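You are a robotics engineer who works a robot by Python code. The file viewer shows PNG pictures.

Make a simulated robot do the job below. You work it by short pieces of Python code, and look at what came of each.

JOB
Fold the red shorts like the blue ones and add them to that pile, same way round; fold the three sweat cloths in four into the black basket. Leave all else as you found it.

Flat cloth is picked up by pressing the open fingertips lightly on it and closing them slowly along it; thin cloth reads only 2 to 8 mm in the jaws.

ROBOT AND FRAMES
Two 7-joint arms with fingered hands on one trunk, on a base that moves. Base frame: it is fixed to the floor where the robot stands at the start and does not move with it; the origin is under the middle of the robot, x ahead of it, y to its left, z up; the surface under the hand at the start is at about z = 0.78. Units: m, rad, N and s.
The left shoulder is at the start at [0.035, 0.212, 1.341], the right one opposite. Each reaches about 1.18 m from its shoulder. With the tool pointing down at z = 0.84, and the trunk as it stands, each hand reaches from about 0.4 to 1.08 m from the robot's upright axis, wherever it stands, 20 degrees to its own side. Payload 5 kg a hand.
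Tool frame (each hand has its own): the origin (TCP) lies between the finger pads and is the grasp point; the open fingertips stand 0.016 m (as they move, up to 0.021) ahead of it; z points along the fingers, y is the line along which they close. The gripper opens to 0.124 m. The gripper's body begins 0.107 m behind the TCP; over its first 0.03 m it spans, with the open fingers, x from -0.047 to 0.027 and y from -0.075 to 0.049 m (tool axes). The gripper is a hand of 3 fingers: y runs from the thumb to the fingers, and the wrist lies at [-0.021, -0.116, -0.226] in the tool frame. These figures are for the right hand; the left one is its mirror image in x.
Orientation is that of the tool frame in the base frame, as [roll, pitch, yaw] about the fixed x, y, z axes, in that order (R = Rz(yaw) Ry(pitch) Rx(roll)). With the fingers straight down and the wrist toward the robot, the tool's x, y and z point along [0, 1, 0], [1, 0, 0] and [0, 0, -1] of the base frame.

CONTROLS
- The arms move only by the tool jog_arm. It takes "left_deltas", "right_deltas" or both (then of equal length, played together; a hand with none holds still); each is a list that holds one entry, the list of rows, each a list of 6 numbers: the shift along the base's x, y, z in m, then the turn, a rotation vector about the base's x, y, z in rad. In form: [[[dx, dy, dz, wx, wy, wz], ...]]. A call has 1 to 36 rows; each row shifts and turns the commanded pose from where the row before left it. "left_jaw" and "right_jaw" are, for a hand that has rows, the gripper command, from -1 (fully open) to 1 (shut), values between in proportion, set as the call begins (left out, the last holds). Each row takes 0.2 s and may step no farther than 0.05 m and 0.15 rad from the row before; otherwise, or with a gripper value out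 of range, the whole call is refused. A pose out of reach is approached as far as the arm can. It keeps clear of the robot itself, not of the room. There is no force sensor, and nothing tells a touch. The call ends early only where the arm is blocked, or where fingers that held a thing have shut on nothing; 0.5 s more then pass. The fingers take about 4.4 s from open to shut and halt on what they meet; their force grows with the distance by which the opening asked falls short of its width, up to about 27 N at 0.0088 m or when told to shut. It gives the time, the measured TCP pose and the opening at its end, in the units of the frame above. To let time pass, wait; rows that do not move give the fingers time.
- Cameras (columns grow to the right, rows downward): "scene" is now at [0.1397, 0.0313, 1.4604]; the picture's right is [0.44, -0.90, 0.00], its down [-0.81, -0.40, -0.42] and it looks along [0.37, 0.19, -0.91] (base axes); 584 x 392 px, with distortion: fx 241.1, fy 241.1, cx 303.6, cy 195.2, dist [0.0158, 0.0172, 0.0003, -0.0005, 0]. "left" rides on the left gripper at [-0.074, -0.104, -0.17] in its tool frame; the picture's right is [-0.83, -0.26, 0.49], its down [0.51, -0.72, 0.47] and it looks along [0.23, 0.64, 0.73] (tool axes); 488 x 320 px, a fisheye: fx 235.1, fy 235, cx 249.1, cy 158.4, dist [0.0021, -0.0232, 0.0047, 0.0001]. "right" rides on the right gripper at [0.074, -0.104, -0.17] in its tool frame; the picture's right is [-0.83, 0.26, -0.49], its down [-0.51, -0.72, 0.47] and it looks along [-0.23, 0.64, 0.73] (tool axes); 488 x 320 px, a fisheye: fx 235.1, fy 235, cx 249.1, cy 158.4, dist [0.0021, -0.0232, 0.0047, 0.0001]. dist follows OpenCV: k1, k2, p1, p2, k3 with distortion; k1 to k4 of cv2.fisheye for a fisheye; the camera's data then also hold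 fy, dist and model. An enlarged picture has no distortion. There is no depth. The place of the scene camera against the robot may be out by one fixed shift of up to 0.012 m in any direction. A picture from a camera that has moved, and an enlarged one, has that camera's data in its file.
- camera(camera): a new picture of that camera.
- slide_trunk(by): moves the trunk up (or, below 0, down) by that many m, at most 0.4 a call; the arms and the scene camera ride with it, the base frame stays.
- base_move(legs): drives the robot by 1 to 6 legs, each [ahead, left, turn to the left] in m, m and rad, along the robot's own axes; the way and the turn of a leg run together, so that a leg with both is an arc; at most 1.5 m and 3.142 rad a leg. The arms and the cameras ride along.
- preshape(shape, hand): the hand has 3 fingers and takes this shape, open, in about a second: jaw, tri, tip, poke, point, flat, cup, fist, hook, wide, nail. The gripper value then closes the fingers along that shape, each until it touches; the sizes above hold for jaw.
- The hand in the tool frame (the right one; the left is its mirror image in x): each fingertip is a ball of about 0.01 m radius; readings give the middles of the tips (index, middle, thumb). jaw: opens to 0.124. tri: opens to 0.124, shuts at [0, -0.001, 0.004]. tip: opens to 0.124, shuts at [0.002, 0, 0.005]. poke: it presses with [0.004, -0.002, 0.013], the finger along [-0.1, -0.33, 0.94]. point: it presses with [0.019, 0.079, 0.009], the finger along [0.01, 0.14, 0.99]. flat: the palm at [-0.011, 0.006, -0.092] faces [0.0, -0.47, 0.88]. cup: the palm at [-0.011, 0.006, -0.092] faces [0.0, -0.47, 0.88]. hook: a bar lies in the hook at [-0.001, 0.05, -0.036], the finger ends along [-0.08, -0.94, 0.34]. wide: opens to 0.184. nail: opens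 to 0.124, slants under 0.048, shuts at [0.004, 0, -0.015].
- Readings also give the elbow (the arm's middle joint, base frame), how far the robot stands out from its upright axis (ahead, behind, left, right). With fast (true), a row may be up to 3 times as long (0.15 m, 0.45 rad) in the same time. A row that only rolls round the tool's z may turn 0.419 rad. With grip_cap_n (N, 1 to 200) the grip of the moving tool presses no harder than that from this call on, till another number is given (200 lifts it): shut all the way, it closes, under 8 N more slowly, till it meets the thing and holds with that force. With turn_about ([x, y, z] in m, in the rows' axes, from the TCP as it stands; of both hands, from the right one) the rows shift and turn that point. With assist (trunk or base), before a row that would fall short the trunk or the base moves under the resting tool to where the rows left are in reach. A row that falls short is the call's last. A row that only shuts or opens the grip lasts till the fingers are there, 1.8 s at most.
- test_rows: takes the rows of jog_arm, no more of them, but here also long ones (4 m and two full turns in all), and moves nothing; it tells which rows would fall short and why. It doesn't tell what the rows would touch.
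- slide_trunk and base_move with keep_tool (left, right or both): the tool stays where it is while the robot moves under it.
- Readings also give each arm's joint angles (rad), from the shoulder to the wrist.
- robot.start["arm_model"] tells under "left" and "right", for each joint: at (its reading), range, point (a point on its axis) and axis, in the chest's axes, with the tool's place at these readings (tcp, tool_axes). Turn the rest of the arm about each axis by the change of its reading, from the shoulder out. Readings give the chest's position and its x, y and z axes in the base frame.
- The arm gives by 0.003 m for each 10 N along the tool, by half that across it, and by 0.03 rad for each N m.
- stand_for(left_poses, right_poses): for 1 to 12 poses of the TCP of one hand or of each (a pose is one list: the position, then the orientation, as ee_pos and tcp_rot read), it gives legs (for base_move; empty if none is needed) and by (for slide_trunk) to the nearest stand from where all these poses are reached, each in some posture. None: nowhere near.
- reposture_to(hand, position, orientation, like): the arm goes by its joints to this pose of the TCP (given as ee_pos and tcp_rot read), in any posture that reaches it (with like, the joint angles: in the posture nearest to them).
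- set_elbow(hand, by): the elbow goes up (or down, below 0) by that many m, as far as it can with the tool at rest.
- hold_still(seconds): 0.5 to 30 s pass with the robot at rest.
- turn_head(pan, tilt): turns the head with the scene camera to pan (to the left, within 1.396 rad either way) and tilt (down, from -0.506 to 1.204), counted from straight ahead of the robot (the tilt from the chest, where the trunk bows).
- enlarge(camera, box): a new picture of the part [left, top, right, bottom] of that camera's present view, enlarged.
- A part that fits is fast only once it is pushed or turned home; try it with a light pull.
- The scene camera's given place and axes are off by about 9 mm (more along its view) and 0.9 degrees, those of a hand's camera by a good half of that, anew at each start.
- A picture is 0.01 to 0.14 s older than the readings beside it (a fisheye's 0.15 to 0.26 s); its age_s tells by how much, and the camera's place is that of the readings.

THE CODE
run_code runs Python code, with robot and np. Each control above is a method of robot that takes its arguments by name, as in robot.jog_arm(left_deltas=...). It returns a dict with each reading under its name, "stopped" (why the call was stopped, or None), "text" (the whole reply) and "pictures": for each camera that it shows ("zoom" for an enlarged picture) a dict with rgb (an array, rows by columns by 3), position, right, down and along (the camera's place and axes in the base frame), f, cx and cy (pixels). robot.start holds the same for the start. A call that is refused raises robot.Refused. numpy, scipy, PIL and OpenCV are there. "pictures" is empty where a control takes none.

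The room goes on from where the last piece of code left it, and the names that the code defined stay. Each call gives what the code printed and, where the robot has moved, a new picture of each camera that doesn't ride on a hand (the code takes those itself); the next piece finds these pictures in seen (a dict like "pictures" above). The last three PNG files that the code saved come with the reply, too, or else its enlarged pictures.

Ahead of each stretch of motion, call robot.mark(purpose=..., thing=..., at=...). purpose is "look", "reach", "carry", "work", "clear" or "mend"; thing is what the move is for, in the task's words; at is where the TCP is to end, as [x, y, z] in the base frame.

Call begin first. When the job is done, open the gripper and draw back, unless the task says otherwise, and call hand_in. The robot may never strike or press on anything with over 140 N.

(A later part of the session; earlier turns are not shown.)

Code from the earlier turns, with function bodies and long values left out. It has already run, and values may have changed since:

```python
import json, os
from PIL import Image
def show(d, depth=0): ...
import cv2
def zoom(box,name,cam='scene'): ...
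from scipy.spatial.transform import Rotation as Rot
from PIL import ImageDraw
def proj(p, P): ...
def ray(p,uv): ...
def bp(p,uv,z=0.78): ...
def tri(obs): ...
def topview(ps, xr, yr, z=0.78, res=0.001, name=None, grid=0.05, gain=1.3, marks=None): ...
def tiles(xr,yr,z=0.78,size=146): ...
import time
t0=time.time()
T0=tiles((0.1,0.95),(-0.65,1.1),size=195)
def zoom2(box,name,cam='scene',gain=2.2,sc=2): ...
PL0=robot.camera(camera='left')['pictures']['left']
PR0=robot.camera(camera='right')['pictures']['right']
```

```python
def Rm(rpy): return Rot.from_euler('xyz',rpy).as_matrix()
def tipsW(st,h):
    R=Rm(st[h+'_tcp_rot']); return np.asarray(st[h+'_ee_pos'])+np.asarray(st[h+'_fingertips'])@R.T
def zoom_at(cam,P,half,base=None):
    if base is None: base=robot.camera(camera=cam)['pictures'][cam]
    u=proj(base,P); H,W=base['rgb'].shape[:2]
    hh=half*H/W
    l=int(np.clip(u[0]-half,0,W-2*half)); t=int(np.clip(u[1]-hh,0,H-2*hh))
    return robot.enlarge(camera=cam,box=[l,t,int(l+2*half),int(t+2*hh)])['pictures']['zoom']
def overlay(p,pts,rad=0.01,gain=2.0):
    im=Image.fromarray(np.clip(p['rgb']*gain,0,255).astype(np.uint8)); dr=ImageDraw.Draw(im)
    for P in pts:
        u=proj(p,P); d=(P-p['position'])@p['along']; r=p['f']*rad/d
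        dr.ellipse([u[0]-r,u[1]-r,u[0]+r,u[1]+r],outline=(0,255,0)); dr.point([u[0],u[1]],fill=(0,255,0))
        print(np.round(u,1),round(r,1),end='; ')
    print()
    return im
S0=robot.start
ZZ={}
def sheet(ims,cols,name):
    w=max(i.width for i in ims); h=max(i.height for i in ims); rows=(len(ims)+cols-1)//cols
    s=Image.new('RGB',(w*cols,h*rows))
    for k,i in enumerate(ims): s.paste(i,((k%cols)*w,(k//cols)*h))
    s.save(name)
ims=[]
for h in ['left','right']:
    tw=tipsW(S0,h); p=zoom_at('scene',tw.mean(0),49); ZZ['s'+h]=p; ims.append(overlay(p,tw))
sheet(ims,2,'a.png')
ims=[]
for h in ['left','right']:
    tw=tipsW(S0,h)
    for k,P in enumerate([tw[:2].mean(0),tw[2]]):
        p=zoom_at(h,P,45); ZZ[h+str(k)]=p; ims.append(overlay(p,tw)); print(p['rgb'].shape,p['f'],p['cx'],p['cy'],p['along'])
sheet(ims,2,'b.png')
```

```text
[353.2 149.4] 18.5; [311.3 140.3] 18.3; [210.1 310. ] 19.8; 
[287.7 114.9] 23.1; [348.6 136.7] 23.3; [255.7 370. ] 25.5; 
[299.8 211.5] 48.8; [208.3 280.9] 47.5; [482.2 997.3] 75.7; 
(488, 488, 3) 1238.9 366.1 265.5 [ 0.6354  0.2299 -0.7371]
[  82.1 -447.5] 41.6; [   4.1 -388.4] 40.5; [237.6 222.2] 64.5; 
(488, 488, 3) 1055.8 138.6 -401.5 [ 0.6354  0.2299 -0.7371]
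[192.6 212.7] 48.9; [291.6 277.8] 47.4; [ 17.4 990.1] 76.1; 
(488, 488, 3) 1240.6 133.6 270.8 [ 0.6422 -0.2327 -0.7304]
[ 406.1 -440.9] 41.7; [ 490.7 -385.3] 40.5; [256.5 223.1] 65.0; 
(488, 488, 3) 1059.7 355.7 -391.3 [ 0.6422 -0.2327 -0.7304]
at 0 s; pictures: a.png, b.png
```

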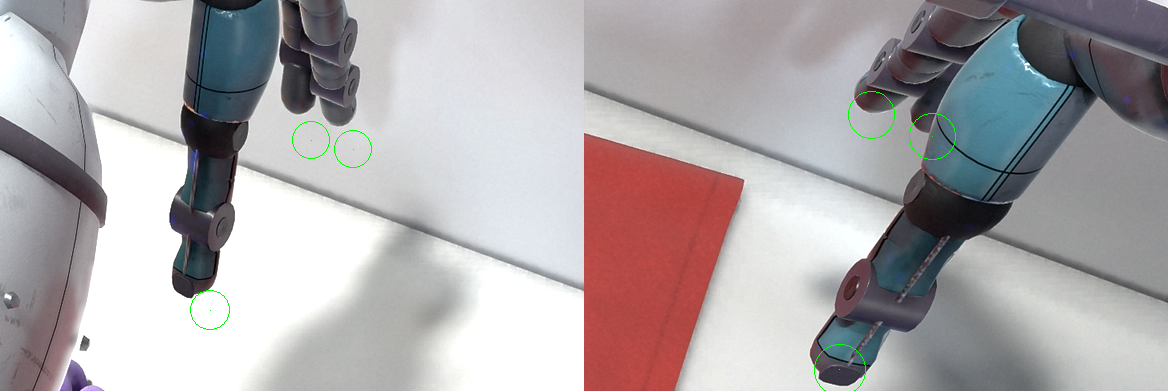

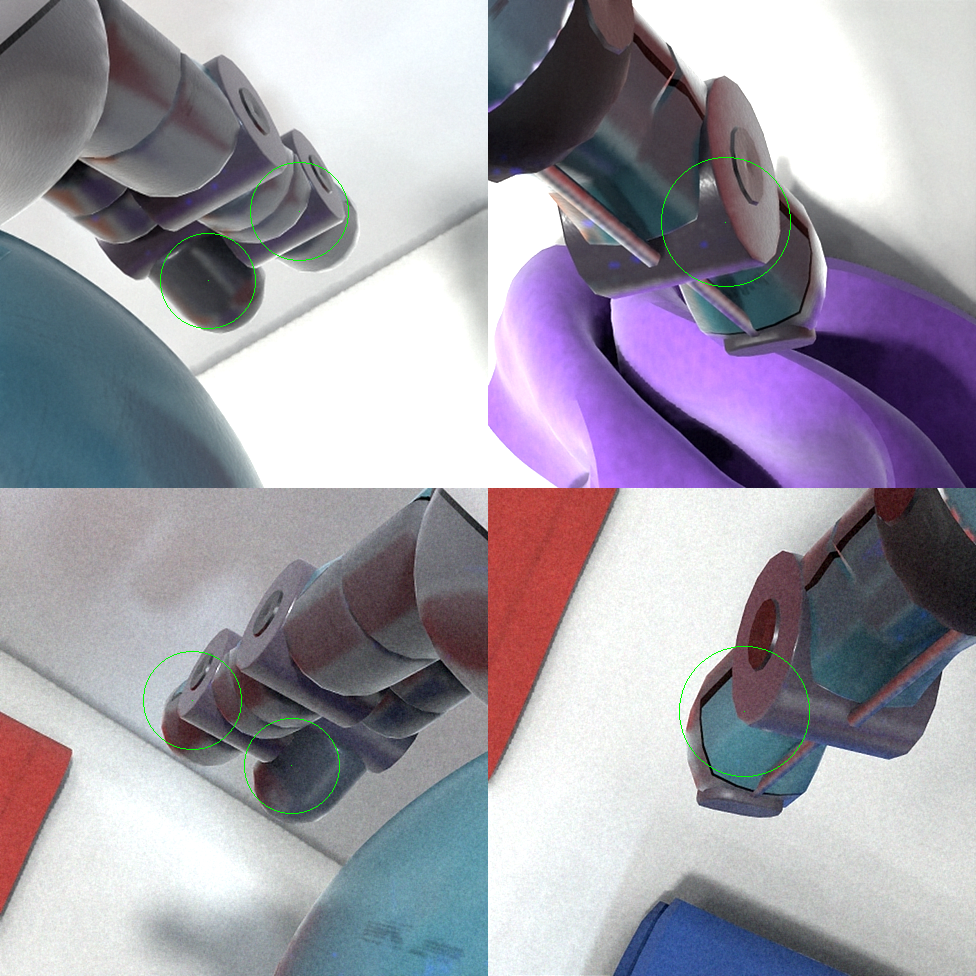

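```python
from scipy.optimize import least_squares
def corr(p,c):
    # c: shift (cam axes) + rotvec (cam axes)
    R=np.stack([p['right'],p['down'],p['along']],1)
    U,_,Vt=np.linalg.svd(R); R=U@Vt
    R2=R@Rot.from_rotvec(c[3:6]).as_matrix()
    q=dict(p); q['position']=np.asarray(p['position'])+R@c[:3]; q['right'],q['down'],q['along']=R2[:,0],R2[:,1],R2[:,2]
    return q
def tv2uv(p,col,row,x1=1.0,y1=0.95,res=0.001,z=0.78): return proj(p,[x1-row*res,y1-col*res,z])
PS0=T0[0]
# name: (height above table, sigma), observations
feat={
 'wf':(0.006,0.003,{'scene':(648,210),'right':(660,236),'left':(671,242)}),
 'notch':(0.006,0.003,{'scene':(689,213),'right':(707,236),'left':(710,244)}),
 'hfo':(0.004,0.002,{'scene':(1146,104),'right':(1151,123)}),
 'hfi':(0.004,0.002,{'scene':(1139.5,399),'right':(1146.5,409)}),
 'cr':(0.004,0.002,{'scene':(946,429),'right':(958,440)}),
 'sj':(0.006,0.003,{'scene':(711,422),'left':(729,447)}),
 'step':(0.004,0.002,{'scene':(950,132),'right':(961,153),'left':(964,163)}),
 'or':(0.002,0.002,{'scene':(43,159),'left':(85,192)}),
 'pu':(0.01,0.01,{'scene':(633,386),'left':(651,410)}),
}
P0={'scene':PS0,'left':PL0,'right':PR0}
tl=tipsW(S0,'left'); tr=tipsW(S0,'right')
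tipobs=[('scene',ZZ['sleft'],'left',tl[0],(339,108),3),('scene',ZZ['sleft'],'left',tl[1],(297,96),3),('scene',ZZ['sleft'],'left',tl[2],(194,277),4),
('scene',ZZ['sright'],'right',tr[0],(293,91),3),('scene',ZZ['sright'],'right',tr[1],(345,112),5),('scene',ZZ['sright'],'right',tr[2],(258,353),5),
('left',ZZ['left0'],'left',tl[0],(309,222),6),('left',ZZ['left0'],'left',tl[1],(215,285),5),('left',ZZ['left1'],'left',tl[2],(266,275),12),
('right',ZZ['right0'],'right',tr[0],(209,230),6),('right',ZZ['right0'],'right',tr[1],(301,285),5),('right',ZZ['right1'],'right',tr[2],(264,254),12)]
names=list(feat)
def unpack(v):
    C={'scene':v[0:6],'left':v[6:12],'right':v[12:18]}; off={'left':v[18:21],'right':v[21:24],'scene':np.zeros(3)}
    return C,off,v[24],v[25:].reshape(-1,3)
def resid(v):
    C,off,zt,X=unpack(v); r=[]
    r+=list(C['scene'][:3]/0.008)+list(C['scene'][3:]/0.010)
    for h in ['left','right']: r+=list(C[h][:3]/0.003)+list(C[h][3:]/0.006)+list(off[h]/0.002)
    r.append((zt-0.78)/0.006)
    for i,n in enumerate(names):
        h,s,ob=feat[n]; r.append((X[i,2]-zt-h)/s)
        for c,(col,row) in ob.items():
            uv=tv2uv(P0[c],col,row); r+=list((proj(corr(P0[c],C[c]),X[i]-off[c])-uv)/0.6)
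    for c,p,h,P,uv,s in tipobs:
        r+=list((proj(corr(p,C[c]),P+off[h]-off[c])-uv)/s)
    return np.array(r)
v0=np.zeros(25+3*len(names)); v0[24]=0.78
for i,n in enumerate(names):
    col,row=feat[n][2]['scene']; v0[25+3*i:28+3*i]=[1-row/1000,0.95-col/1000,0.785]
sol=least_squares(resid,v0,x_scale=0.01)
C,off,zt,X=unpack(sol.x)
cov=np.linalg.inv(sol.jac.T@sol.jac); sd=np.sqrt(np.diag(cov))
np.set_printoptions(precision=4,suppress=True,linewidth=160)
print(sol.cost,C,off,zt,sd[24]); print(dict(zip(names,X)))
print(np.round(sol.fun,1))
CAL={k:v.copy() for k,v in C.items()}
```

```text
16.922195275275335 {'scene': array([ 0.0048, -0.0028,  0.0094, -0.0178,  0.0034, -0.0011]), 'left': array([-0.0018, -0.0018,  0.0056,  0.0014, -0.0026, -0.0057]), 'right': array([-0.0018, -0.0029,  0.0007, -0.0019, -0.0013,  0.0017])} {'left': array([0.0009, 0.0004, 0.0007]), 'right': array([-0.0014, -0.0003, -0.0001]), 'scene': array([0., 0., 0.])} 0.7790962462250488 0.0029910821158440474
{'wf': array([0.761 , 0.2818, 0.7888]), 'notch': array([0.7621, 0.2429, 0.7841]), 'hfo': array([ 0.8736, -0.1979,  0.7832]), 'hfi': array([ 0.5906, -0.1931,  0.7827]), 'cr': array([ 0.5601, -0.0053,  0.7824]), 'sj': array([0.5624, 0.2238, 0.7855]), 'step': array([ 0.8444, -0.009 ,  0.7828]), 'or': array([0.8111, 0.8622, 0.7811]), 'pu': array([0.598 , 0.3002, 0.7839])}
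[ 0.6 -0.4  1.2 -1.8  0.3 -0.1 -0.6 -0.6  1.9  0.2 -0.4 -0.9  0.4  0.2  0.3 -0.6 -1.   0.2 -0.3 -0.2  0.3 -0.7 -0.2 -0.  -0.2  1.2 -0.1  0.3  1.1 -0.  -0.1
  0.5 -0.3  0.2  0.8 -0.7 -0.1 -0.2 -0.5  0.  -0.5 -0.2  0.3  0.1 -0.2 -0.4 -0.6  0.2  0.3 -0.3  0.6 -0.  -0.3 -0.   0.1 -0.2  0.1 -0.  -0.1 -0.2  0.3  0.3
 -0.4  0.  -0.1 -0.4 -0.   0.   0.1 -0.1 -0.  -0.5 -0.4 -0.2  0.1 -0.1  0.4 -0.1  0.1  0.7 -0.2 -1.1 -0.5 -0.2  1.6  0.2 -0.4 -0.2  0.3 -0.2  0.4  1.2 -1.1
 -1.3 -1.  -0.9  0.2  0.8  0.5 -1. ]
at 0 s; pictures: none, as the robot has not moved
```

```python
ZT=0.779
def cs(ps,cam='scene'): 
    return [corr(p,CAL[cam]) for p in ps] if isinstance(ps,list) else corr(ps,CAL[cam])
topview(cs(T0),(0.1,0.95),(-0.65,1.05),z=0.783,name='top.png');
Rdown=np.array([[0,1,0],[1,0,0],[0,0,-1.]]).T
def RT(yaw=0,pitch=0,roll=0):
    # yaw about base z (deg); pitch>0: finger tips point forward (along tool y); roll about the closing line
    return Rot.from_euler('z',yaw,degrees=True).as_matrix()@Rot.from_euler('y',-pitch,degrees=True).as_matrix()@Rot.from_euler('x',roll,degrees=True).as_matrix()@Rdown
def rpy(R): return list(Rot.from_matrix(R).as_euler('xyz'))
def pose(p,R): return [float(x) for x in list(p)+rpy(R)]
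print(RT(0,30)[:,2])
for pit in [0,20,40]:
    r=robot.stand_for(left_poses=[pose([0.745,0.26,0.795],RT()),pose([0.56,0.26,0.97],RT()),pose([0.38,0.26,0.80],RT(0,pit))],
                  right_poses=[pose([0.85,-0.17,0.795],RT()),pose([0.56,-0.17,1.07],RT()),pose([0.26,-0.17,0.80],RT(0,pit))])
    print(pit,r['text'],{k:v for k,v in r.items() if k not in('text','pictures')})
```

```text
[ 0.5    0.    -0.866]
0 legs: [[0.075, 0.225, 0.0]]
by: 0.0 {'stopped': None, 'legs': [[0.075, 0.225, 0.0]], 'by': 0.0}
20 legs: [[0.0, 0.0, 0.262]]
by: 0.0 {'stopped': None, 'legs': [[0.0, 0.0, 0.262]], 'by': 0.0}
40 legs: [[0.0, 0.0, 0.262]]
by: 0.0 {'stopped': None, 'legs': [[0.0, 0.0, 0.262]], 'by': 0.0}
at 0 s; pictures: scene, top.png
```

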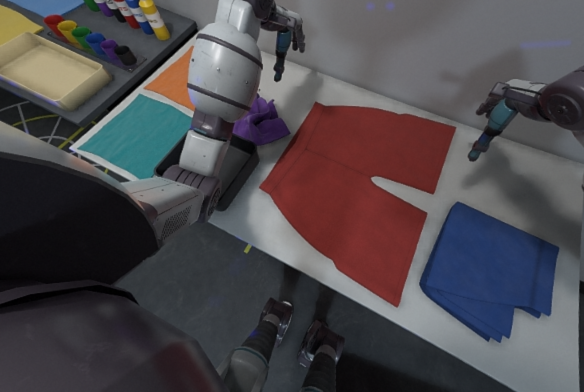

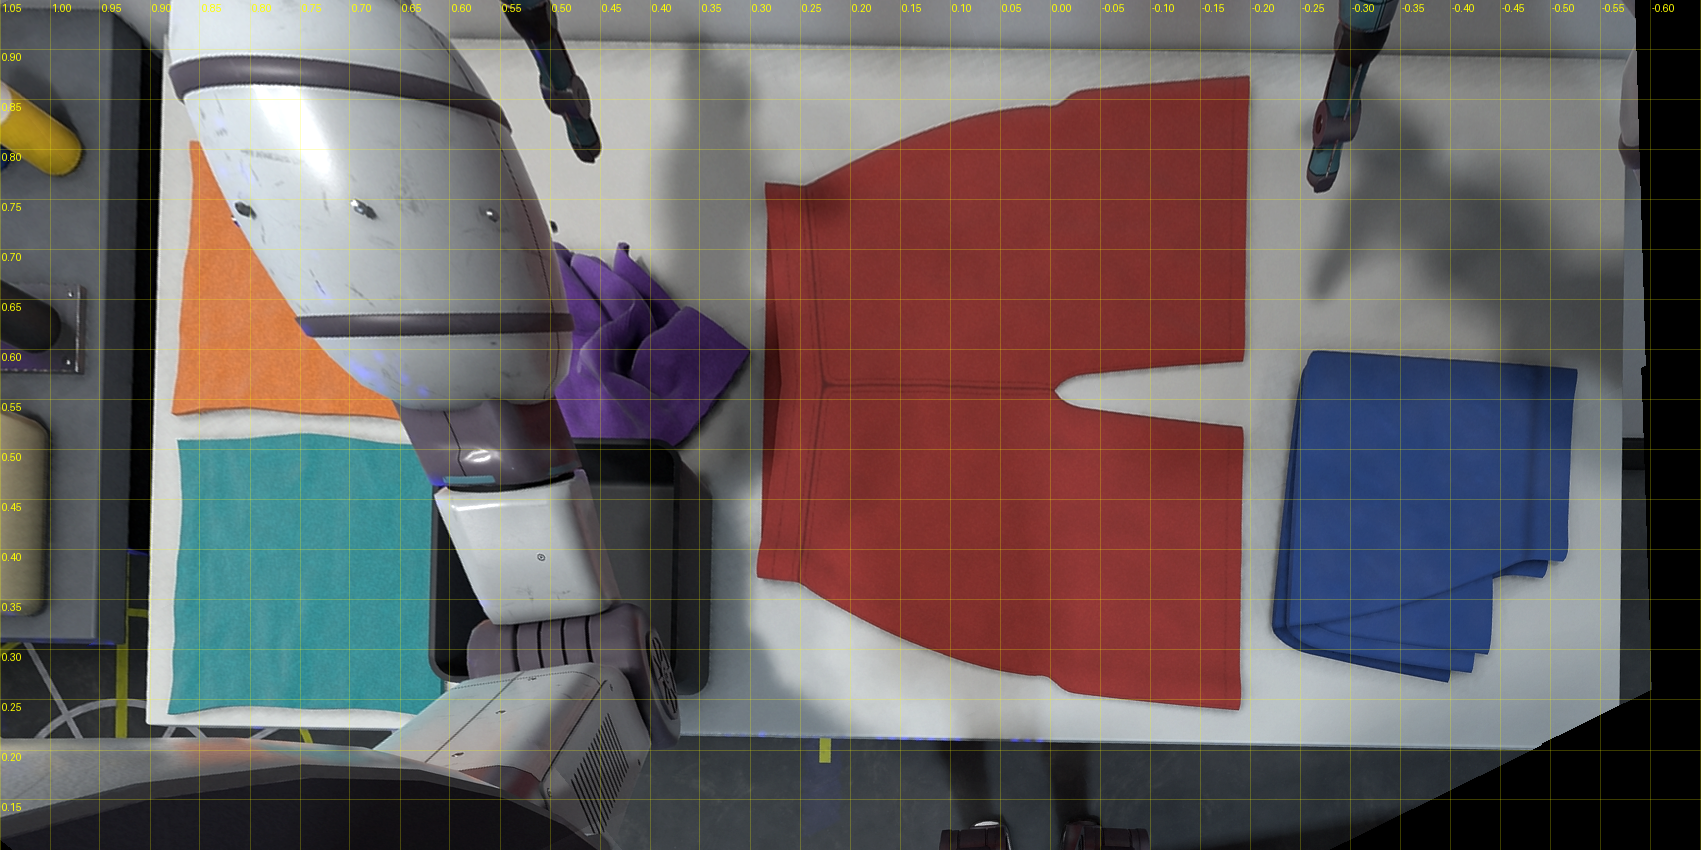

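```python
AM=robot.start['arm_model']
def fk_chest(h,q):
    m=AM[h]; R=np.eye(3); t=np.zeros(3); pts=[]; axs=[]
    for i in range(7):
        p=R@np.array(m['point'][i])+t; a=R@np.array(m['axis'][i]); a/=np.linalg.norm(a)
        pts.append(p); axs.append(a)
        Ri=Rot.from_rotvec(a*(q[i]-m['at'][i])).as_matrix()
        R=Ri@R; t=Ri@(t-p)+p
    A=np.array(m['tool_axes']).T; U,_,Vt=np.linalg.svd(A)
    return R@np.array(m['tcp'])+t, R@(U@Vt), np.array(pts), np.array(axs)
def chest(st): return np.array(st['chest position']), np.array(st['chest axes']).T
def fk(h,q,ch):
    p,R,pts,axs=fk_chest(h,q); c,A=ch
    return A@p+c, A@R, pts@A.T+c, axs@A.T
def ik(h,q,p,R,ch,it=60,qn=None):
    q=np.array(q,float); rg=np.array(AM[h]['range'])
    for k in range(it):
        pp,RR,pts,axs=fk(h,q,ch)
        e=np.r_[p-pp,0.3*Rot.from_matrix(R@RR.T).as_rotvec()]
        if np.linalg.norm(e)<2e-4: break
        J=np.r_[np.cross(axs,pp-pts).T,0.3*axs.T]
        dq=J.T@np.linalg.solve(J@J.T+1e-4*np.eye(6),e)
        dq*=min(1,0.2/np.abs(dq).max())
        q=np.clip(q+dq,rg[:,0]+0.03,rg[:,1]-0.03)
    return q,np.linalg.norm(e),pts
ch=chest(S0)
for h in ['left','right']:
    p,R,pts,_=fk(h,S0[h+'_joint angles'],ch); print(p,pts[3],S0[h+'_elbow'])
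def path_rows(p0,R0,wps):
    rows=[]
    for p,R in wps:
        rows.append([float(x) for x in np.r_[np.asarray(p)-p0,Rot.from_matrix(R@R0.T).as_rotvec()]]); p0=np.asarray(p,float); R0=R
    return rows
def cur(st,h): return np.array(st[h+'_ee_pos']),Rm(st[h+'_tcp_rot'])
def arc(x0,x1,y,hgt,pit,n=10,z0=0.795,yaw=0):
    out=[]
    for s in np.linspace(0,1,n+1):
        a=np.pi*s; out.append((np.array([(x0+x1)/2+(x0-x1)/2*np.cos(a),y,z0+hgt*np.sin(a)]),RT(yaw,pit*s)))
    return out
for back in [0.1,0.15,0.2]:
  for pit in [20,40]:
    sh=np.array([back,0,0])
    L=[(p+sh,R) for p,R in arc(0.745,0.38,0.26,0.16,pit)]; Rr=[(p+sh,R) for p,R in arc(0.84,0.27,-0.17,0.26,pit)]
    r=robot.test_rows(left_deltas=[path_rows(*cur(S0,'left'),L)],right_deltas=[path_rows(*cur(S0,'right'),Rr)])
    print(back,pit,r['text'])
    for h,W in [('left',L),('right',Rr)]:
        q=S0[h+'_joint angles']
        for k,(p,R) in enumerate(W):
            q,e,pts=ik(h,q,p,R,ch)
            if k in(0,10): print('  ',h,k,np.round(q,2),round(e,4),pts[3]-sh)
```

```text
[0.7247 0.3622 0.9399] [0.2342 0.3681 0.9338] [0.2349, 0.368, 0.934]
[ 0.6705 -0.1834  0.9782] [ 0.288  -0.545   1.1067] [0.2879, -0.5448, 1.1071]
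0.1 20 right hand would fall short: row 8, 9, 10, 11 (row 8: joint 4, 5 at its end (1 is at the shoulder); short by 0.048 m and 0.017 rad; another posture of the arm reaches the last pose; with assist the robot looks for a place from which the rows are in reach)
left fingertips at the last pose, as now bent (base frame): [[0.548, 0.251, 0.815], [0.549, 0.276, 0.814], [0.413, 0.26, 0.768]]
right fingertips at the last pose, as now bent (base frame): [[0.438, -0.161, 0.815], [0.44, -0.186, 0.815], [0.303, -0.17, 0.768]]
   left 0 [ 0.77  0.16 -0.07  1.33  0.16 -1.18  0.03] 0.0 [0.1929 0.287  0.9438]
   left 10 [-0.2   0.16  0.09  2.26  0.15 -0.8   0.04] 0.0 [-0.2442  0.2889  0.9027]
   right 0 [ 1.2   0.36 -0.97  0.94 -2.57  0.9  -2.57] 0.0 [ 0.3162 -0.3513  1.0857]
   right 10 [ 1.76  0.3  -2.54  2.47 -2.83  1.84 -0.37] 0.1379 [ 0.3943 -0.3339  1.2774]
0.1 40 right hand would fall short: row 7, 8, 9, 10, 11 (row 7: joint 5 at its end (1 is at the shoulder); short by 0.064 m and 0.052 rad; another posture of the arm reaches the last pose; with assist the robot looks for a place from which the rows are in reach)
left fingertips at the last pose, as now bent (base frame): [[0.537, 0.251, 0.837], [0.538, 0.276, 0.837], [0.426, 0.26, 0.747]]
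right fingertips at the last pose, as now bent (base frame): [[0.427, -0.161, 0.837], [0.429, -0.186, 0.837], [0.316, -0.17, 0.747]]
   left 0 [ 0.77  0.16 -0.07  1.33  0.16 -1.18  0.03] 0.0 [0.1929 0.287  0.9438]
   left 10 [-0.31  0.13  0.08  2.15  0.13 -0.23  0.03] 0.0001 [-0.2956  0.2783  0.9256]
   right 0 [ 1.2   0.36 -0.97  0.94 -2.57  0.9  -2.57] 0.0 [ 0.3162 -0.3513  1.0857]
   right 10 [ 1.71 -0.25 -2.54  2.48 -2.83  1.98  0.21] 0.3822 [ 0.3866 -0.075   1.2549]
0.15 20 right hand would fall short: row 9, 10, 11 (row 9: joint 4, 5 at its end (1 is at the shoulder); short by 0.076 m and 0.052 rad; another posture of the arm reaches the last pose; with assist the robot looks for a place from which the rows are in reach)
left fingertips at the last pose, as now bent (base frame): [[0.598, 0.251, 0.815], [0.599, 0.276, 0.814], [0.463, 0.26, 0.768]]
right fingertips at the last pose, as now bent (base frame): [[0.488, -0.161, 0.815], [0.49, -0.186, 0.815], [0.353, -0.17, 0.768]]
   left 0 [ 0.89  0.15 -0.08  1.14  0.16 -1.11  0.01] 0.0 [0.1884 0.28   0.976 ]
   left 10 [-0.08  0.17  0.07  2.18  0.14 -0.84  0.06] 0.0 [-0.2412  0.2941  0.8856]
   right 0 [ 1.31  0.22 -0.96  0.61 -2.49  0.79 -2.73] 0.0 [ 0.3031 -0.2878  1.1188]
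   right 10 [ 1.78  0.46 -2.54  2.4  -2.83  1.7  -0.56] 0.121 [ 0.3188 -0.4081  1.2845]
0.15 40 right hand would fall short: row 7, 8, 9, 10, 11 (row 7: joint 5 at its end (1 is at the shoulder); short by 0.034 m and 0.035 rad; another posture of the arm reaches the last pose; with assist the robot looks for a place from which the rows are in reach)
left fingertips at the last pose, as now bent (base frame): [[0.587, 0.251, 0.837], [0.588, 0.276, 0.837], [0.476, 0.26, 0.747]]
right fingertips at the last pose, as now bent (base frame): [[0.477, -0.161, 0.837], [0.479, -0.186, 0.837], [0.366, -0.17, 0.747]]
   left 0 [ 0.89  0.15 -0.08  1.14  0.16 -1.11  0.01] 0.0 [0.1884 0.28   0.976 ]
   left 10 [-0.2   0.14  0.07  2.09  0.12 -0.29  0.04] 0.0001 [-0.2967  0.2808  0.9024]
   right 0 [ 1.31  0.22 -0.96  0.61 -2.49  0.79 -2.73] 0.0 [ 0.3031 -0.2878  1.1188]
   right 10 [ 1.78 -0.1  -2.54  2.41 -2.83  1.98  0.06] 0.308 [ 0.3564 -0.1448  1.2831]
0.2 20 right hand would fall short: row 1, 9, 10, 11 (row 1: the arm is stretched; short by 0.023 m and 0.0 rad; another posture of the arm reaches the last pose; with assist the robot looks for a place from which the rows are in reach)
left fingertips at the last pose, as now bent (base frame): [[0.648, 0.251, 0.815], [0.649, 0.276, 0.814], [0.513, 0.26, 0.768]]
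right fingertips at the last pose, as now bent (base frame): [[0.538, -0.161, 0.815], [0.54, -0.186, 0.815], [0.403, -0.17, 0.768]]
   left 0 [ 1.02  0.13 -0.09  0.9   0.17 -1.01 -0.01] 0.0 [0.1863 0.2713 1.0201]
   left 10 [ 0.03  0.18  0.04  2.09  0.13 -0.87  0.07] 0.0 [-0.2389  0.2974  0.8749]
   right 0 [ 1.46  0.   -1.16  0.06 -2.1   0.58 -2.97] 0.0315 [ 0.2796 -0.2214  1.1615]
   right 10 [ 2.94 -0.37 -0.55  0.06 -1.55  1.64 -2.97] 1.2892 [ 0.0072 -0.0202  1.7459]
0.2 40 right hand would fall short: row 1, 7, 8, 9, 10, 11 (row 1: the arm is stretched; short by 0.023 m and 0.0 rad; another posture of the arm reaches the last pose; with assist the robot looks for a place from which the rows are in reach)
left fingertips at the last pose, as now bent (base frame): [[0.637, 0.251, 0.837], [0.638, 0.276, 0.837], [0.526, 0.26, 0.747]]
right fingertips at the last pose, as now bent (base frame): [[0.527, -0.161, 0.837], [0.529, -0.186, 0.837], [0.416, -0.17, 0.747]]
   left 0 [ 1.02  0.13 -0.09  0.9   0.17 -1.01 -0.01] 0.0 [0.1863 0.2713 1.0201]
   left 10 [-0.09  0.15  0.05  2.02  0.11 -0.33  0.05] 0.0001 [-0.2967  0.2829  0.8853]
   right 0 [ 1.46  0.   -1.16  0.06 -2.1   0.58 -2.97] 0.0315 [ 0.2796 -0.2214  1.1615]
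   right 10 [ 2.94 -0.37 -0.47  0.06 -1.49  1.65 -2.97] 1.3211 [ 0.0064 -0.0225  1.7473]
at 0 s; pictures: scene
```

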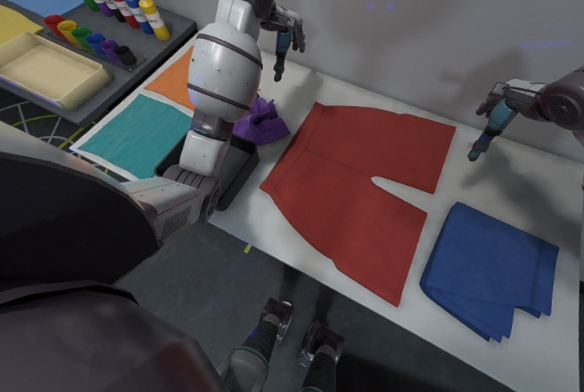

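```python
ST=dict(S0)
def upd(r,quiet=False):
    global ST
    for k,v in r.items():
        if k not in('pictures','text'): ST[k]=v
    if not quiet:
        print('t',r.get('time'),'stopped',r.get('stopped'))
        for h in ['left','right']:
            if h+'_ee_pos' in r: print(' ',h,r[h+'_ee_pos'],r[h+'_tcp_rot'],'w',r[h+'_gripper_width'],'elb',r.get(h+'_elbow'),'q',np.round(r.get(h+'_joint angles'),2))
    return r
robot.mark(purpose='reach',thing='red shorts',at=[0.52,-0.18,0.98])
r=upd(robot.base_move(legs=[[-0.15,0,0]])); print(r['text'])
ch=chest(ST)
q1,e,pts=ik('right',[0.7,0.45,-0.2,1.7,0.4,-1.45,0.3],np.array([0.66,-0.17,0.95]),RT(),ch)
print(q1,e,pts[3])
q0=np.array(ST['right_joint angles'])
for s in np.linspace(0,1,9):
    p,R,pts,_=fk('right',q0+(q1-q0)*s,ch); print(s,p,R[:,2],pts[3])
```

```text
t 6.5 stopped None
  left [0.5759, 0.3631, 0.9408] [-3.135, 0.0, 1.571] w 0.1236 elb [0.0861, 0.3691, 0.934] q [ 0.64  0.33  0.09  1.81  0.34 -1.56 -0.01]
  right [0.5215, -0.1828, 0.9784] [3.14, 0.0, 1.574] w 0.1236 elb [0.14, -0.545, 1.107] q [ 1.02  0.83 -0.88  2.06 -2.55  1.45 -2.2 ]
time: 6.5
left_ee_pos: [0.5759, 0.3631, 0.9408]
left_tcp_rot: [-3.135, 0.0, 1.571]
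left_gripper_width: 0.1236
left_shape: jaw
left_fingertips: [[-0.0093, 0.0711, 0.0036], [0.0159, 0.0705, 0.0059], [0.0005, -0.0719, 0.0028]]
left_joint angles: [0.644, 0.326, 0.091, 1.808, 0.339, -1.564, -0.009]
left_elbow: [0.0861, 0.3691, 0.934]
right_ee_pos: [0.5215, -0.1828, 0.9784]
right_tcp_rot: [3.14, 0.0, 1.574]
right_gripper_width: 0.1236
right_shape: jaw
right_fingertips: [[0.0099, 0.0707, 0.0042], [-0.0163, 0.0715, 0.0056], [-0.0001, -0.0715, 0.0013]]
right_joint angles: [1.025, 0.827, -0.878, 2.056, -2.552, 1.449, -2.199]
right_elbow: [0.14, -0.545, 1.107]
trunk travel left (down, up): [-0.525, 0.039]
robot x, y, heading: [-0.1481, -0.0017, 0.001]
stands out: [0.82, 0.26, 0.46, 0.64]
chest position: [-0.1333, -0.0001, 1.3465]
chest axes: [[0.9645, 0.001, -0.264], [-0.0011, 1.0, 0.0], [0.264, 0.0003, 0.9645]]
head pan, tilt: [0.459, 1.14]
[ 0.8697  0.2986 -0.3598  1.646   0.2631 -1.4991  0.3678] 9.140704218193881e-07 [ 0.1753 -0.3402  0.9805]
0.0 [ 0.5221 -0.1829  0.9785] [ 0.0016 -0.0014 -1.    ] [ 0.1399 -0.5449  1.1069]
0.125 [ 0.523  -0.0376  1.0362] [-0.0915  0.6505 -0.754 ] [ 0.1501 -0.5226  1.0883]
0.25 [0.5341 0.0404 1.163 ] [-0.1183  0.9878 -0.1011] [ 0.1587 -0.4991  1.0703]
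0.375 [0.5796 0.0215 1.2951] [0.0597 0.8011 0.5956] [ 0.1655 -0.4746  1.0529]
0.5 [ 0.655  -0.0724  1.3592] [0.4061 0.2143 0.8883] [ 0.1707 -0.4492  1.0364]
0.625 [ 0.7292 -0.1813  1.3189] [ 0.7157 -0.386   0.5821] [ 0.1742 -0.4229  1.0208]
0.75 [ 0.7647 -0.2442  1.1957] [ 0.7659 -0.6327 -0.115 ] [ 0.1761 -0.3959  1.0062]
0.875 [ 0.7399 -0.2344  1.0517] [ 0.4857 -0.4348 -0.7584] [ 0.1765 -0.3683  0.9927]
1.0 [ 0.66 -0.17  0.95] [ 0. -0. -1.] [ 0.1753 -0.3402  0.9805]
at 7 s; pictures: scene
```

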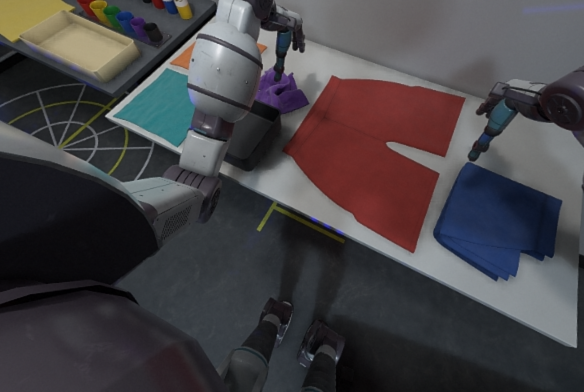

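```python
T1=tiles((0.15,0.92),(-0.6,0.95),size=146)
PL1=robot.camera(camera='left')['pictures']['left']; PR1=robot.camera(camera='right')['pictures']['right']
topview(cs(T1),(0.1,0.95),(-0.65,1.05),z=0.783,name='top.png');
robot.mark(purpose='reach',thing='red shorts',at=[0.66,-0.17,0.95])
try:
    r=upd(robot.reposture_to(hand='right',position=[0.66,-0.17,0.95],orientation=rpy(RT()),like=[float(x) for x in q1]))
except robot.Refused as e: print('refused',e)
```

```text
t 12.0 stopped None
  left [0.5762, 0.3631, 0.9406] [-3.133, 0.0, 1.571] w 0.1236 elb [0.0861, 0.3691, 0.934] q [ 0.65  0.33  0.09  1.81  0.34 -1.56 -0.01]
  right [0.6598, -0.1699, 0.9501] [-3.14, -0.003, 1.571] w 0.1239 elb [0.1752, -0.337, 0.9791] q [ 0.87  0.29 -0.35  1.65  0.26 -1.5   0.36]
at 12 s; pictures: scene, top.png
```

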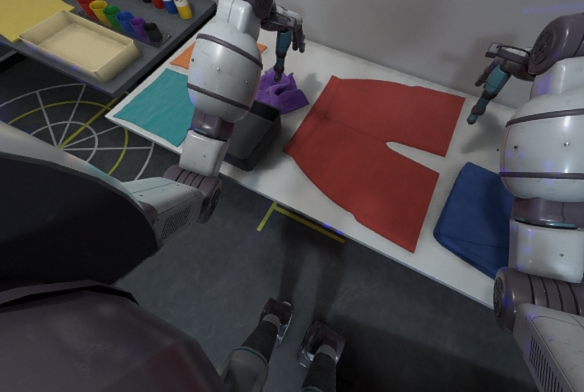

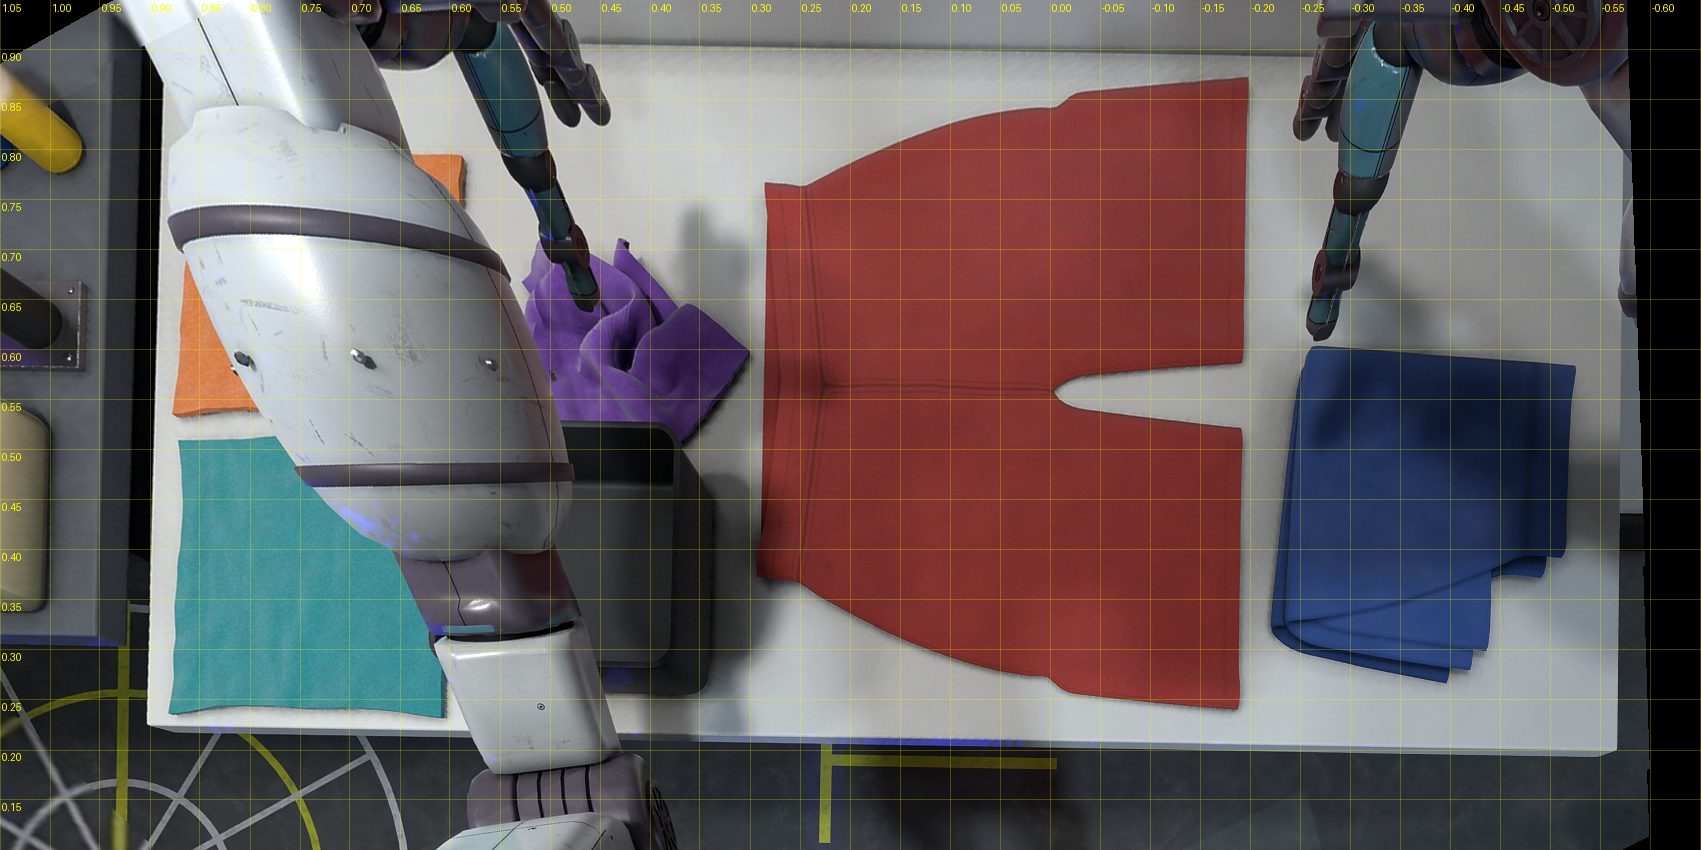

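```python
from scipy.interpolate import CubicSpline, PchipInterpolator
from scipy.spatial.transform import Slerp
CMD={'left':cur(ST,'left'),'right':(np.array([0.66,-0.17,0.95]),RT())}
def jaw(w): return float(np.clip(1-w/0.062,-1,1))
def sample(start,wps,n,ease=True,knots=None):
    P=np.array([start[0]]+[np.asarray(w[0],float) for w in wps]); Rs=Rot.from_matrix(np.array([start[1]]+[w[1] for w in wps]))
    if knots is None:
        d=np.linalg.norm(np.diff(P,axis=0),axis=1)+0.15*(Rs[1:]*Rs[:-1].inv()).magnitude()+1e-4
        knots=np.r_[0,np.cumsum(d)]/d.sum()
    f=PchipInterpolator(knots,P,axis=0); sl=Slerp(knots,Rs)
    u=np.arange(1,n+1)/n
    if ease: u=0.35*u+0.65*(u*u*(3-2*u))
    u=np.clip(u,0,1)
    return [(f(x),sl(x).as_matrix()) for x in u]
def rows_for(L,R,n,ease,knots):
    kw={};ends={}
    for h,W in [('left',L),('right',R)]:
        if W is None: continue
        S=W if n is None else sample(CMD[h],W,n,ease,knots)
        kw[h+'_deltas']=[path_rows(*CMD[h],S)]; ends[h]=(np.asarray(S[-1][0],float),S[-1][1])
    return kw,ends
LOG=[]
def go(L=None,R=None,n=None,lw=None,rw=None,ease=True,knots=None,test=False,quiet=False,**extra):
    kw,ends=rows_for(L,R,n,ease,knots)
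    mx=max(np.linalg.norm(np.array(v[0])[:,:3],axis=1).max() for v in kw.values()); mr=max(np.linalg.norm(np.array(v[0])[:,3:],axis=1).max() for v in kw.values())
    t=robot.test_rows(**kw)['text']
    if test or 'fall short' in t or mx>0.05 or mr>0.15:
        print('TEST',round(mx,3),round(mr,3),t)
        if test: return
        raise RuntimeError('not run')
    if lw is not None: kw['left_jaw']=jaw(lw)
    if rw is not None: kw['right_jaw']=jaw(rw)
    r=upd(robot.jog_arm(**kw,**extra),quiet)
    for h in ends:
        CMD[h]=ends[h] if r['stopped'] is None else cur(r,h)
        LOG.append((h,r[h+'_gripper_width'],r[h+'_fingertips']))
        if not quiet: print('  ',h,'err',np.array(r[h+'_ee_pos'])-ends[h][0],np.round(Rot.from_matrix(Rm(r[h+'_tcp_rot'])@ends[h][1].T).as_rotvec(),3),'tips',r[h+'_fingertips'])
    if r['stopped']: print(r['text'])
    return r
def hc(name='hands.png',gain=1.5):
    ps={h:robot.camera(camera=h)['pictures'][h] for h in['left','right']}
    sheet([Image.fromarray(np.clip(ps[h]['rgb']*gain,0,255).astype(np.uint8)).resize((878,576),Image.LANCZOS) for h in ps],2,name)
    return ps
def tipzoom(name='tz.png',half=80,gain=1.7,hands=('left','right'),scene=True):
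    ims=[];out={}
    for h in hands:
        c=tipsW(ST,h).mean(0); p=cs(zoom_at(h,c,half),h); out[h]=p
        ims.append(Image.fromarray(np.clip(p['rgb']*gain,0,255).astype(np.uint8)).resize((584,584),Image.LANCZOS))
    if scene:
      for h in hands:
        c=tipsW(ST,h).mean(0); p=cs(zoom_at('scene',c,49)); out['s'+h]=p
        ims.append(Image.fromarray(np.clip(p['rgb']*gain,0,255).astype(np.uint8)))
    w=584; s=Image.new('RGB',(w*len(hands),584+(391 if scene else 0)))
    for k,i in enumerate(ims): s.paste(i,((k%len(hands))*w,(k//len(hands))*584))
    s.save(name); return out
robot.mark(purpose='reach',thing='red shorts',at=[0.825,-0.172,0.83])
r=go(L=[([0.69,0.285,0.90],RT()),([0.742,0.258,0.83],RT())],R=[([0.77,-0.171,0.90],RT()),([0.822,-0.172,0.83],RT())],n=14,lw=0.048,rw=0.048)
H=hc(); Z=tipzoom()
```

```text
t 15.4 stopped None
  left [0.7418, 0.2579, 0.8305] [-3.14, 0.0, 1.571] w 0.048 elb [0.19, 0.3079, 0.983] q [ 0.9   0.22 -0.18  1.22  0.23 -1.17  0.09]
  right [0.8213, -0.1719, 0.8301] [-3.14, 0.0, 1.572] w 0.048 elb [0.2691, -0.264, 1.056] q [ 1.13  0.14 -0.38  0.85  0.25 -1.01  0.22]
   left err [-0.0002 -0.0001  0.0005] [-0.     0.002  0.   ] tips [[-0.0082, 0.0324, 0.005], [0.0162, 0.0344, 0.0051], [-0.0003, -0.0354, 0.004]]
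   right err [-0.0007  0.0001  0.0001] [-0.     0.002  0.001] tips [[0.0081, 0.0333, 0.0055], [-0.0151, 0.0337, 0.0052], [0.0003, -0.0352, 0.0036]]
at 15 s; pictures: scene, hands.png, tz.png
```

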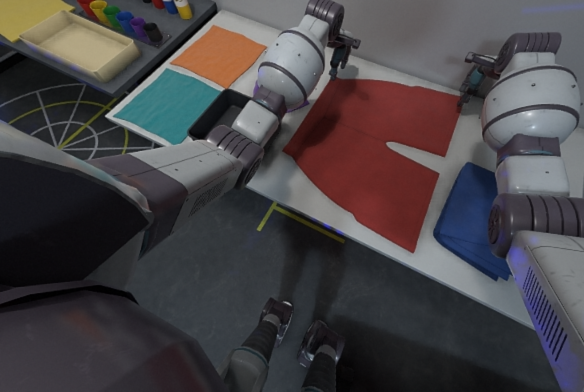

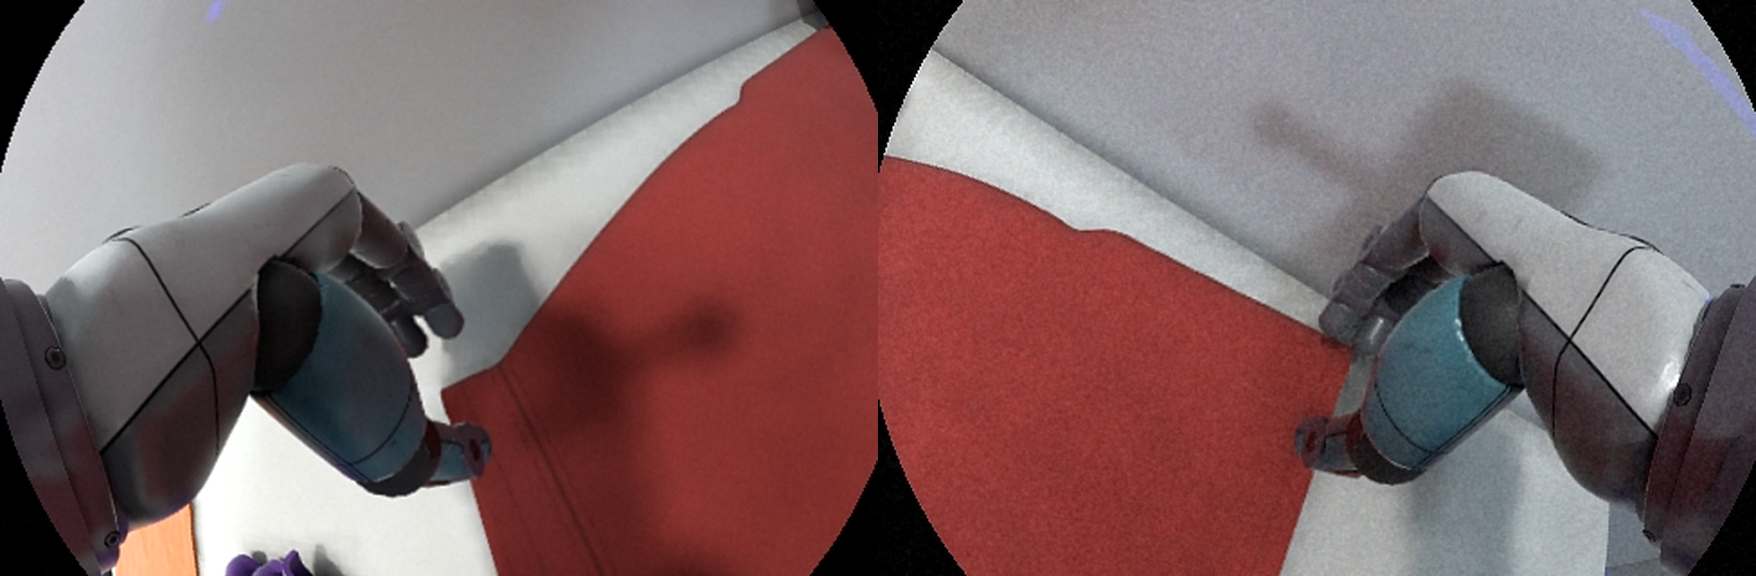

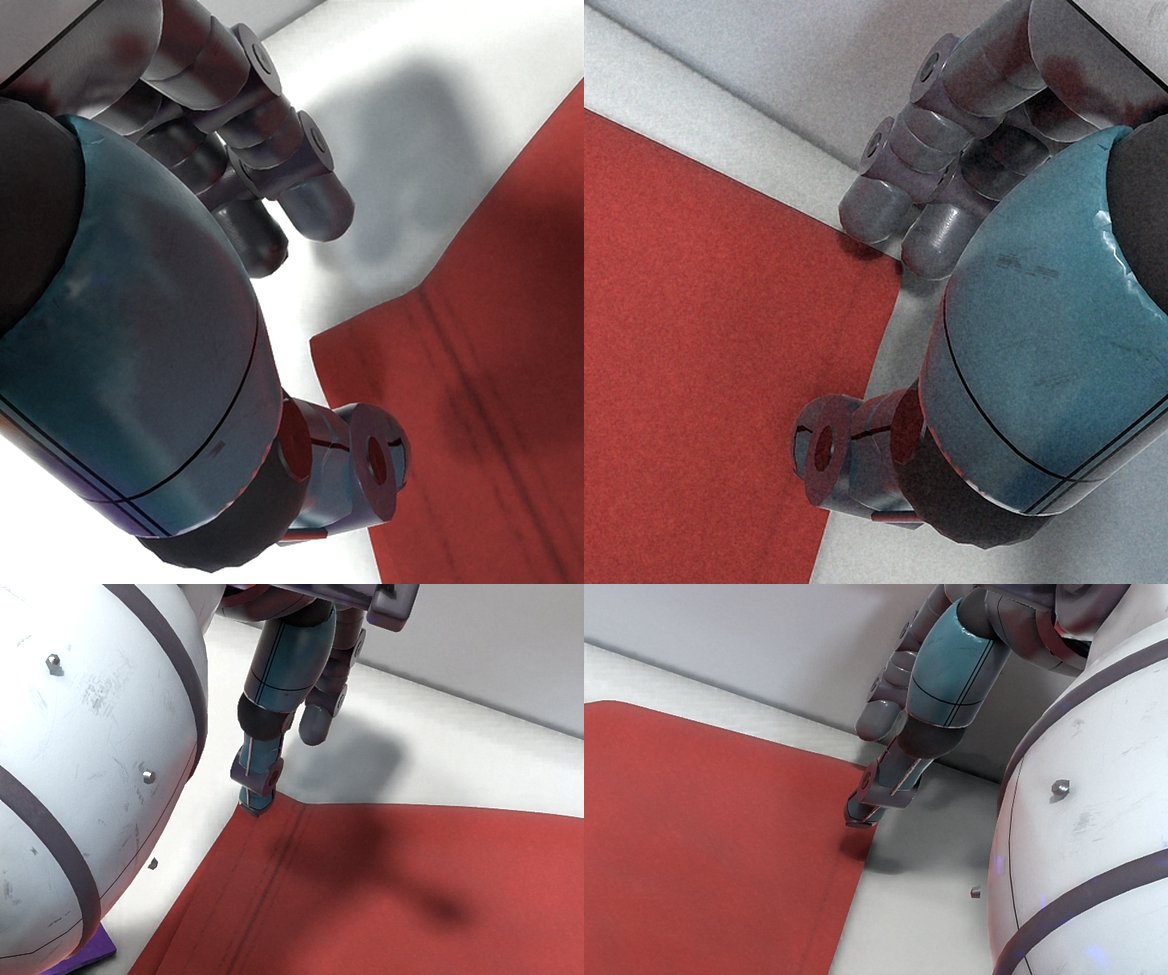

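```python
T2=tiles((0.18,0.92),(0.3,0.95),size=110)
topview(cs(T2),(0.18,0.93),(0.25,0.98),z=0.781,res=0.0007,name='top.png');
topview(Z['left'],(0.66,0.84),(0.16,0.34),z=0.785,res=0.0003,name='a.png',grid=0.02,marks=tipsW(ST,'left'),gain=1.6)
topview(Z['right'],(0.75,0.93),(-0.26,-0.08),z=0.783,res=0.0003,name='b.png',grid=0.02,marks=tipsW(ST,'right'),gain=1.8)
sheet([Image.open('a.png'),Image.open('b.png')],2,'a.png'); os.remove('b.png')
```

```text
at 15 s; pictures: top.png, a.png
```

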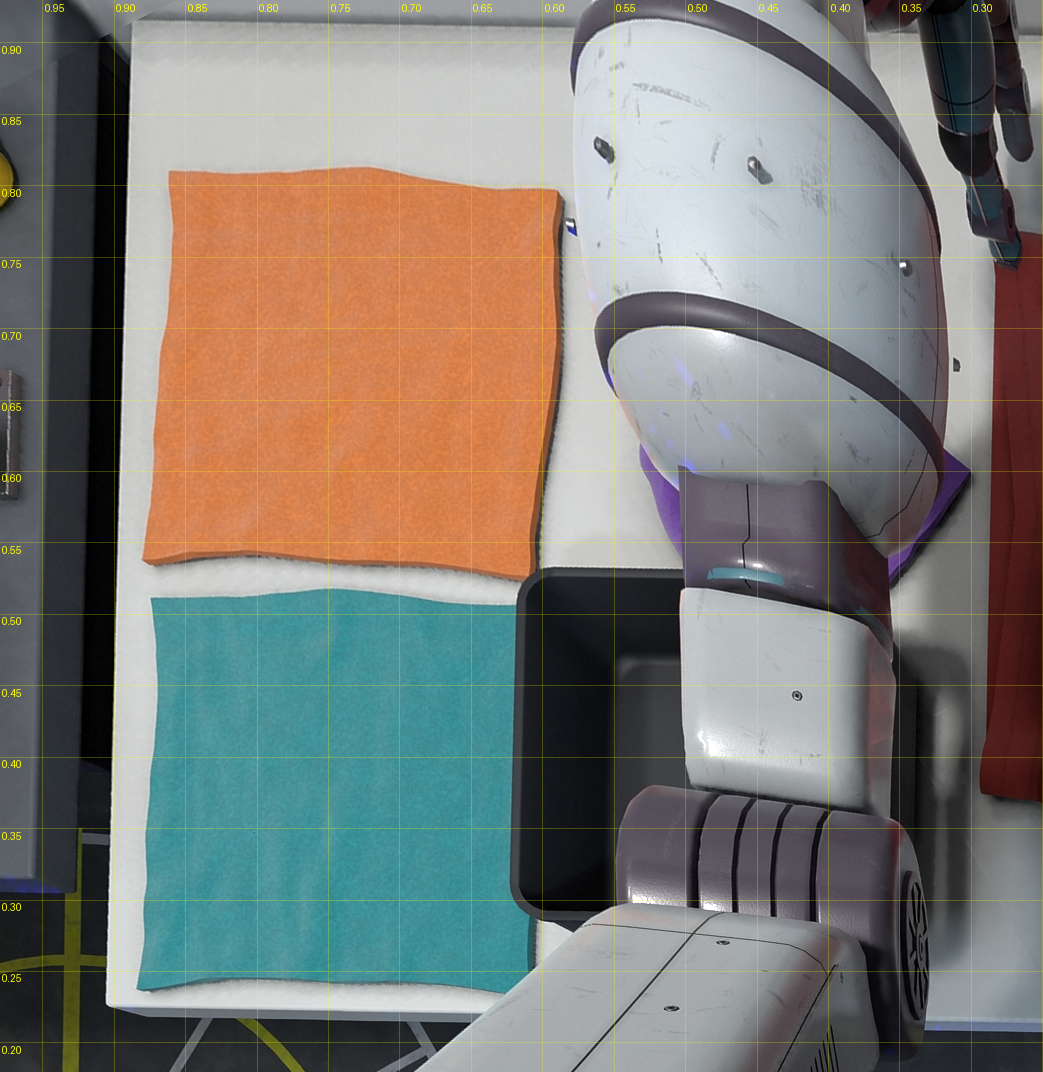

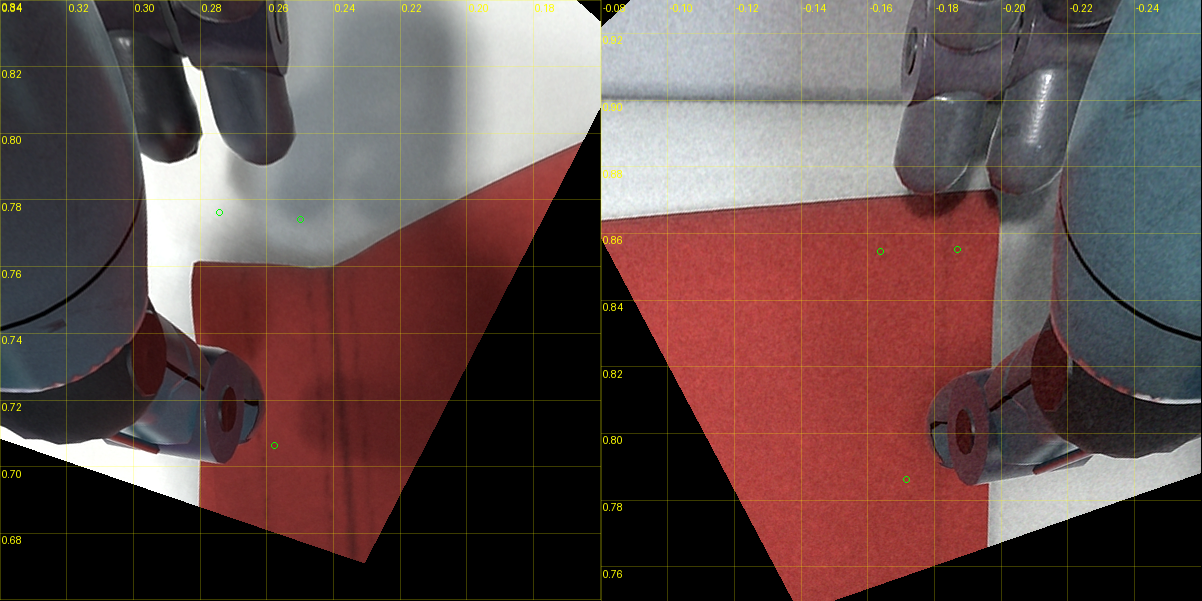

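```python
pL,RL=cur(ST,'left'); k=488/584
for nm,a,b in [('dip',(313,140),(343,113)),('pip',(254,50),(358,59)),('tip',(322,212),(314,146)),('thumbIP',(377,462),(273,195))]:
    X,e=tri([(Z['left'],np.array(a)*k),(Z['sleft'],b)]); print(nm,RL.T@(X-pL),e)
pR,RR=cur(ST,'right')
for nm,a,b in [('dip',(875-584,147),(876-584,688-584)),('pip',(930-584,64),(908-584,632-584)),('tip',(868-584,216),(872-584,724-584))]:
    X,e=tri([(Z['right'],np.array(a)*k),(Z['sright'],b)]); print(nm,RR.T@(X-pR),e)
```

```text
dip [-0.0234  0.0288 -0.0266] [array([-1.3,  0.5]), array([0.6, 0.4])]
pip [-0.0232  0.0439 -0.0498] [array([-5.5,  0.4]), array([1.8, 2.2])]
tip [-0.0098  0.0278 -0.0001] [array([-2.2,  0.7]), array([1. , 0.8])]
thumbIP [-0.0121 -0.048  -0.0221] [array([-4.2,  1.2]), array([1.4, 1.1])]
dip [ 0.0155  0.0471 -0.0045] [array([2.1, 0.4]), array([-1.6,  0.1])]
pip [ 0.0164  0.0629 -0.03  ] [array([ 3.8, -0.2]), array([-2.7,  0.9])]
tip [0.0081 0.0306 0.005 ] [array([0.3, 0.1]), array([-0.2,  0. ])]
at 15 s; pictures: none, as the robot has not moved
```

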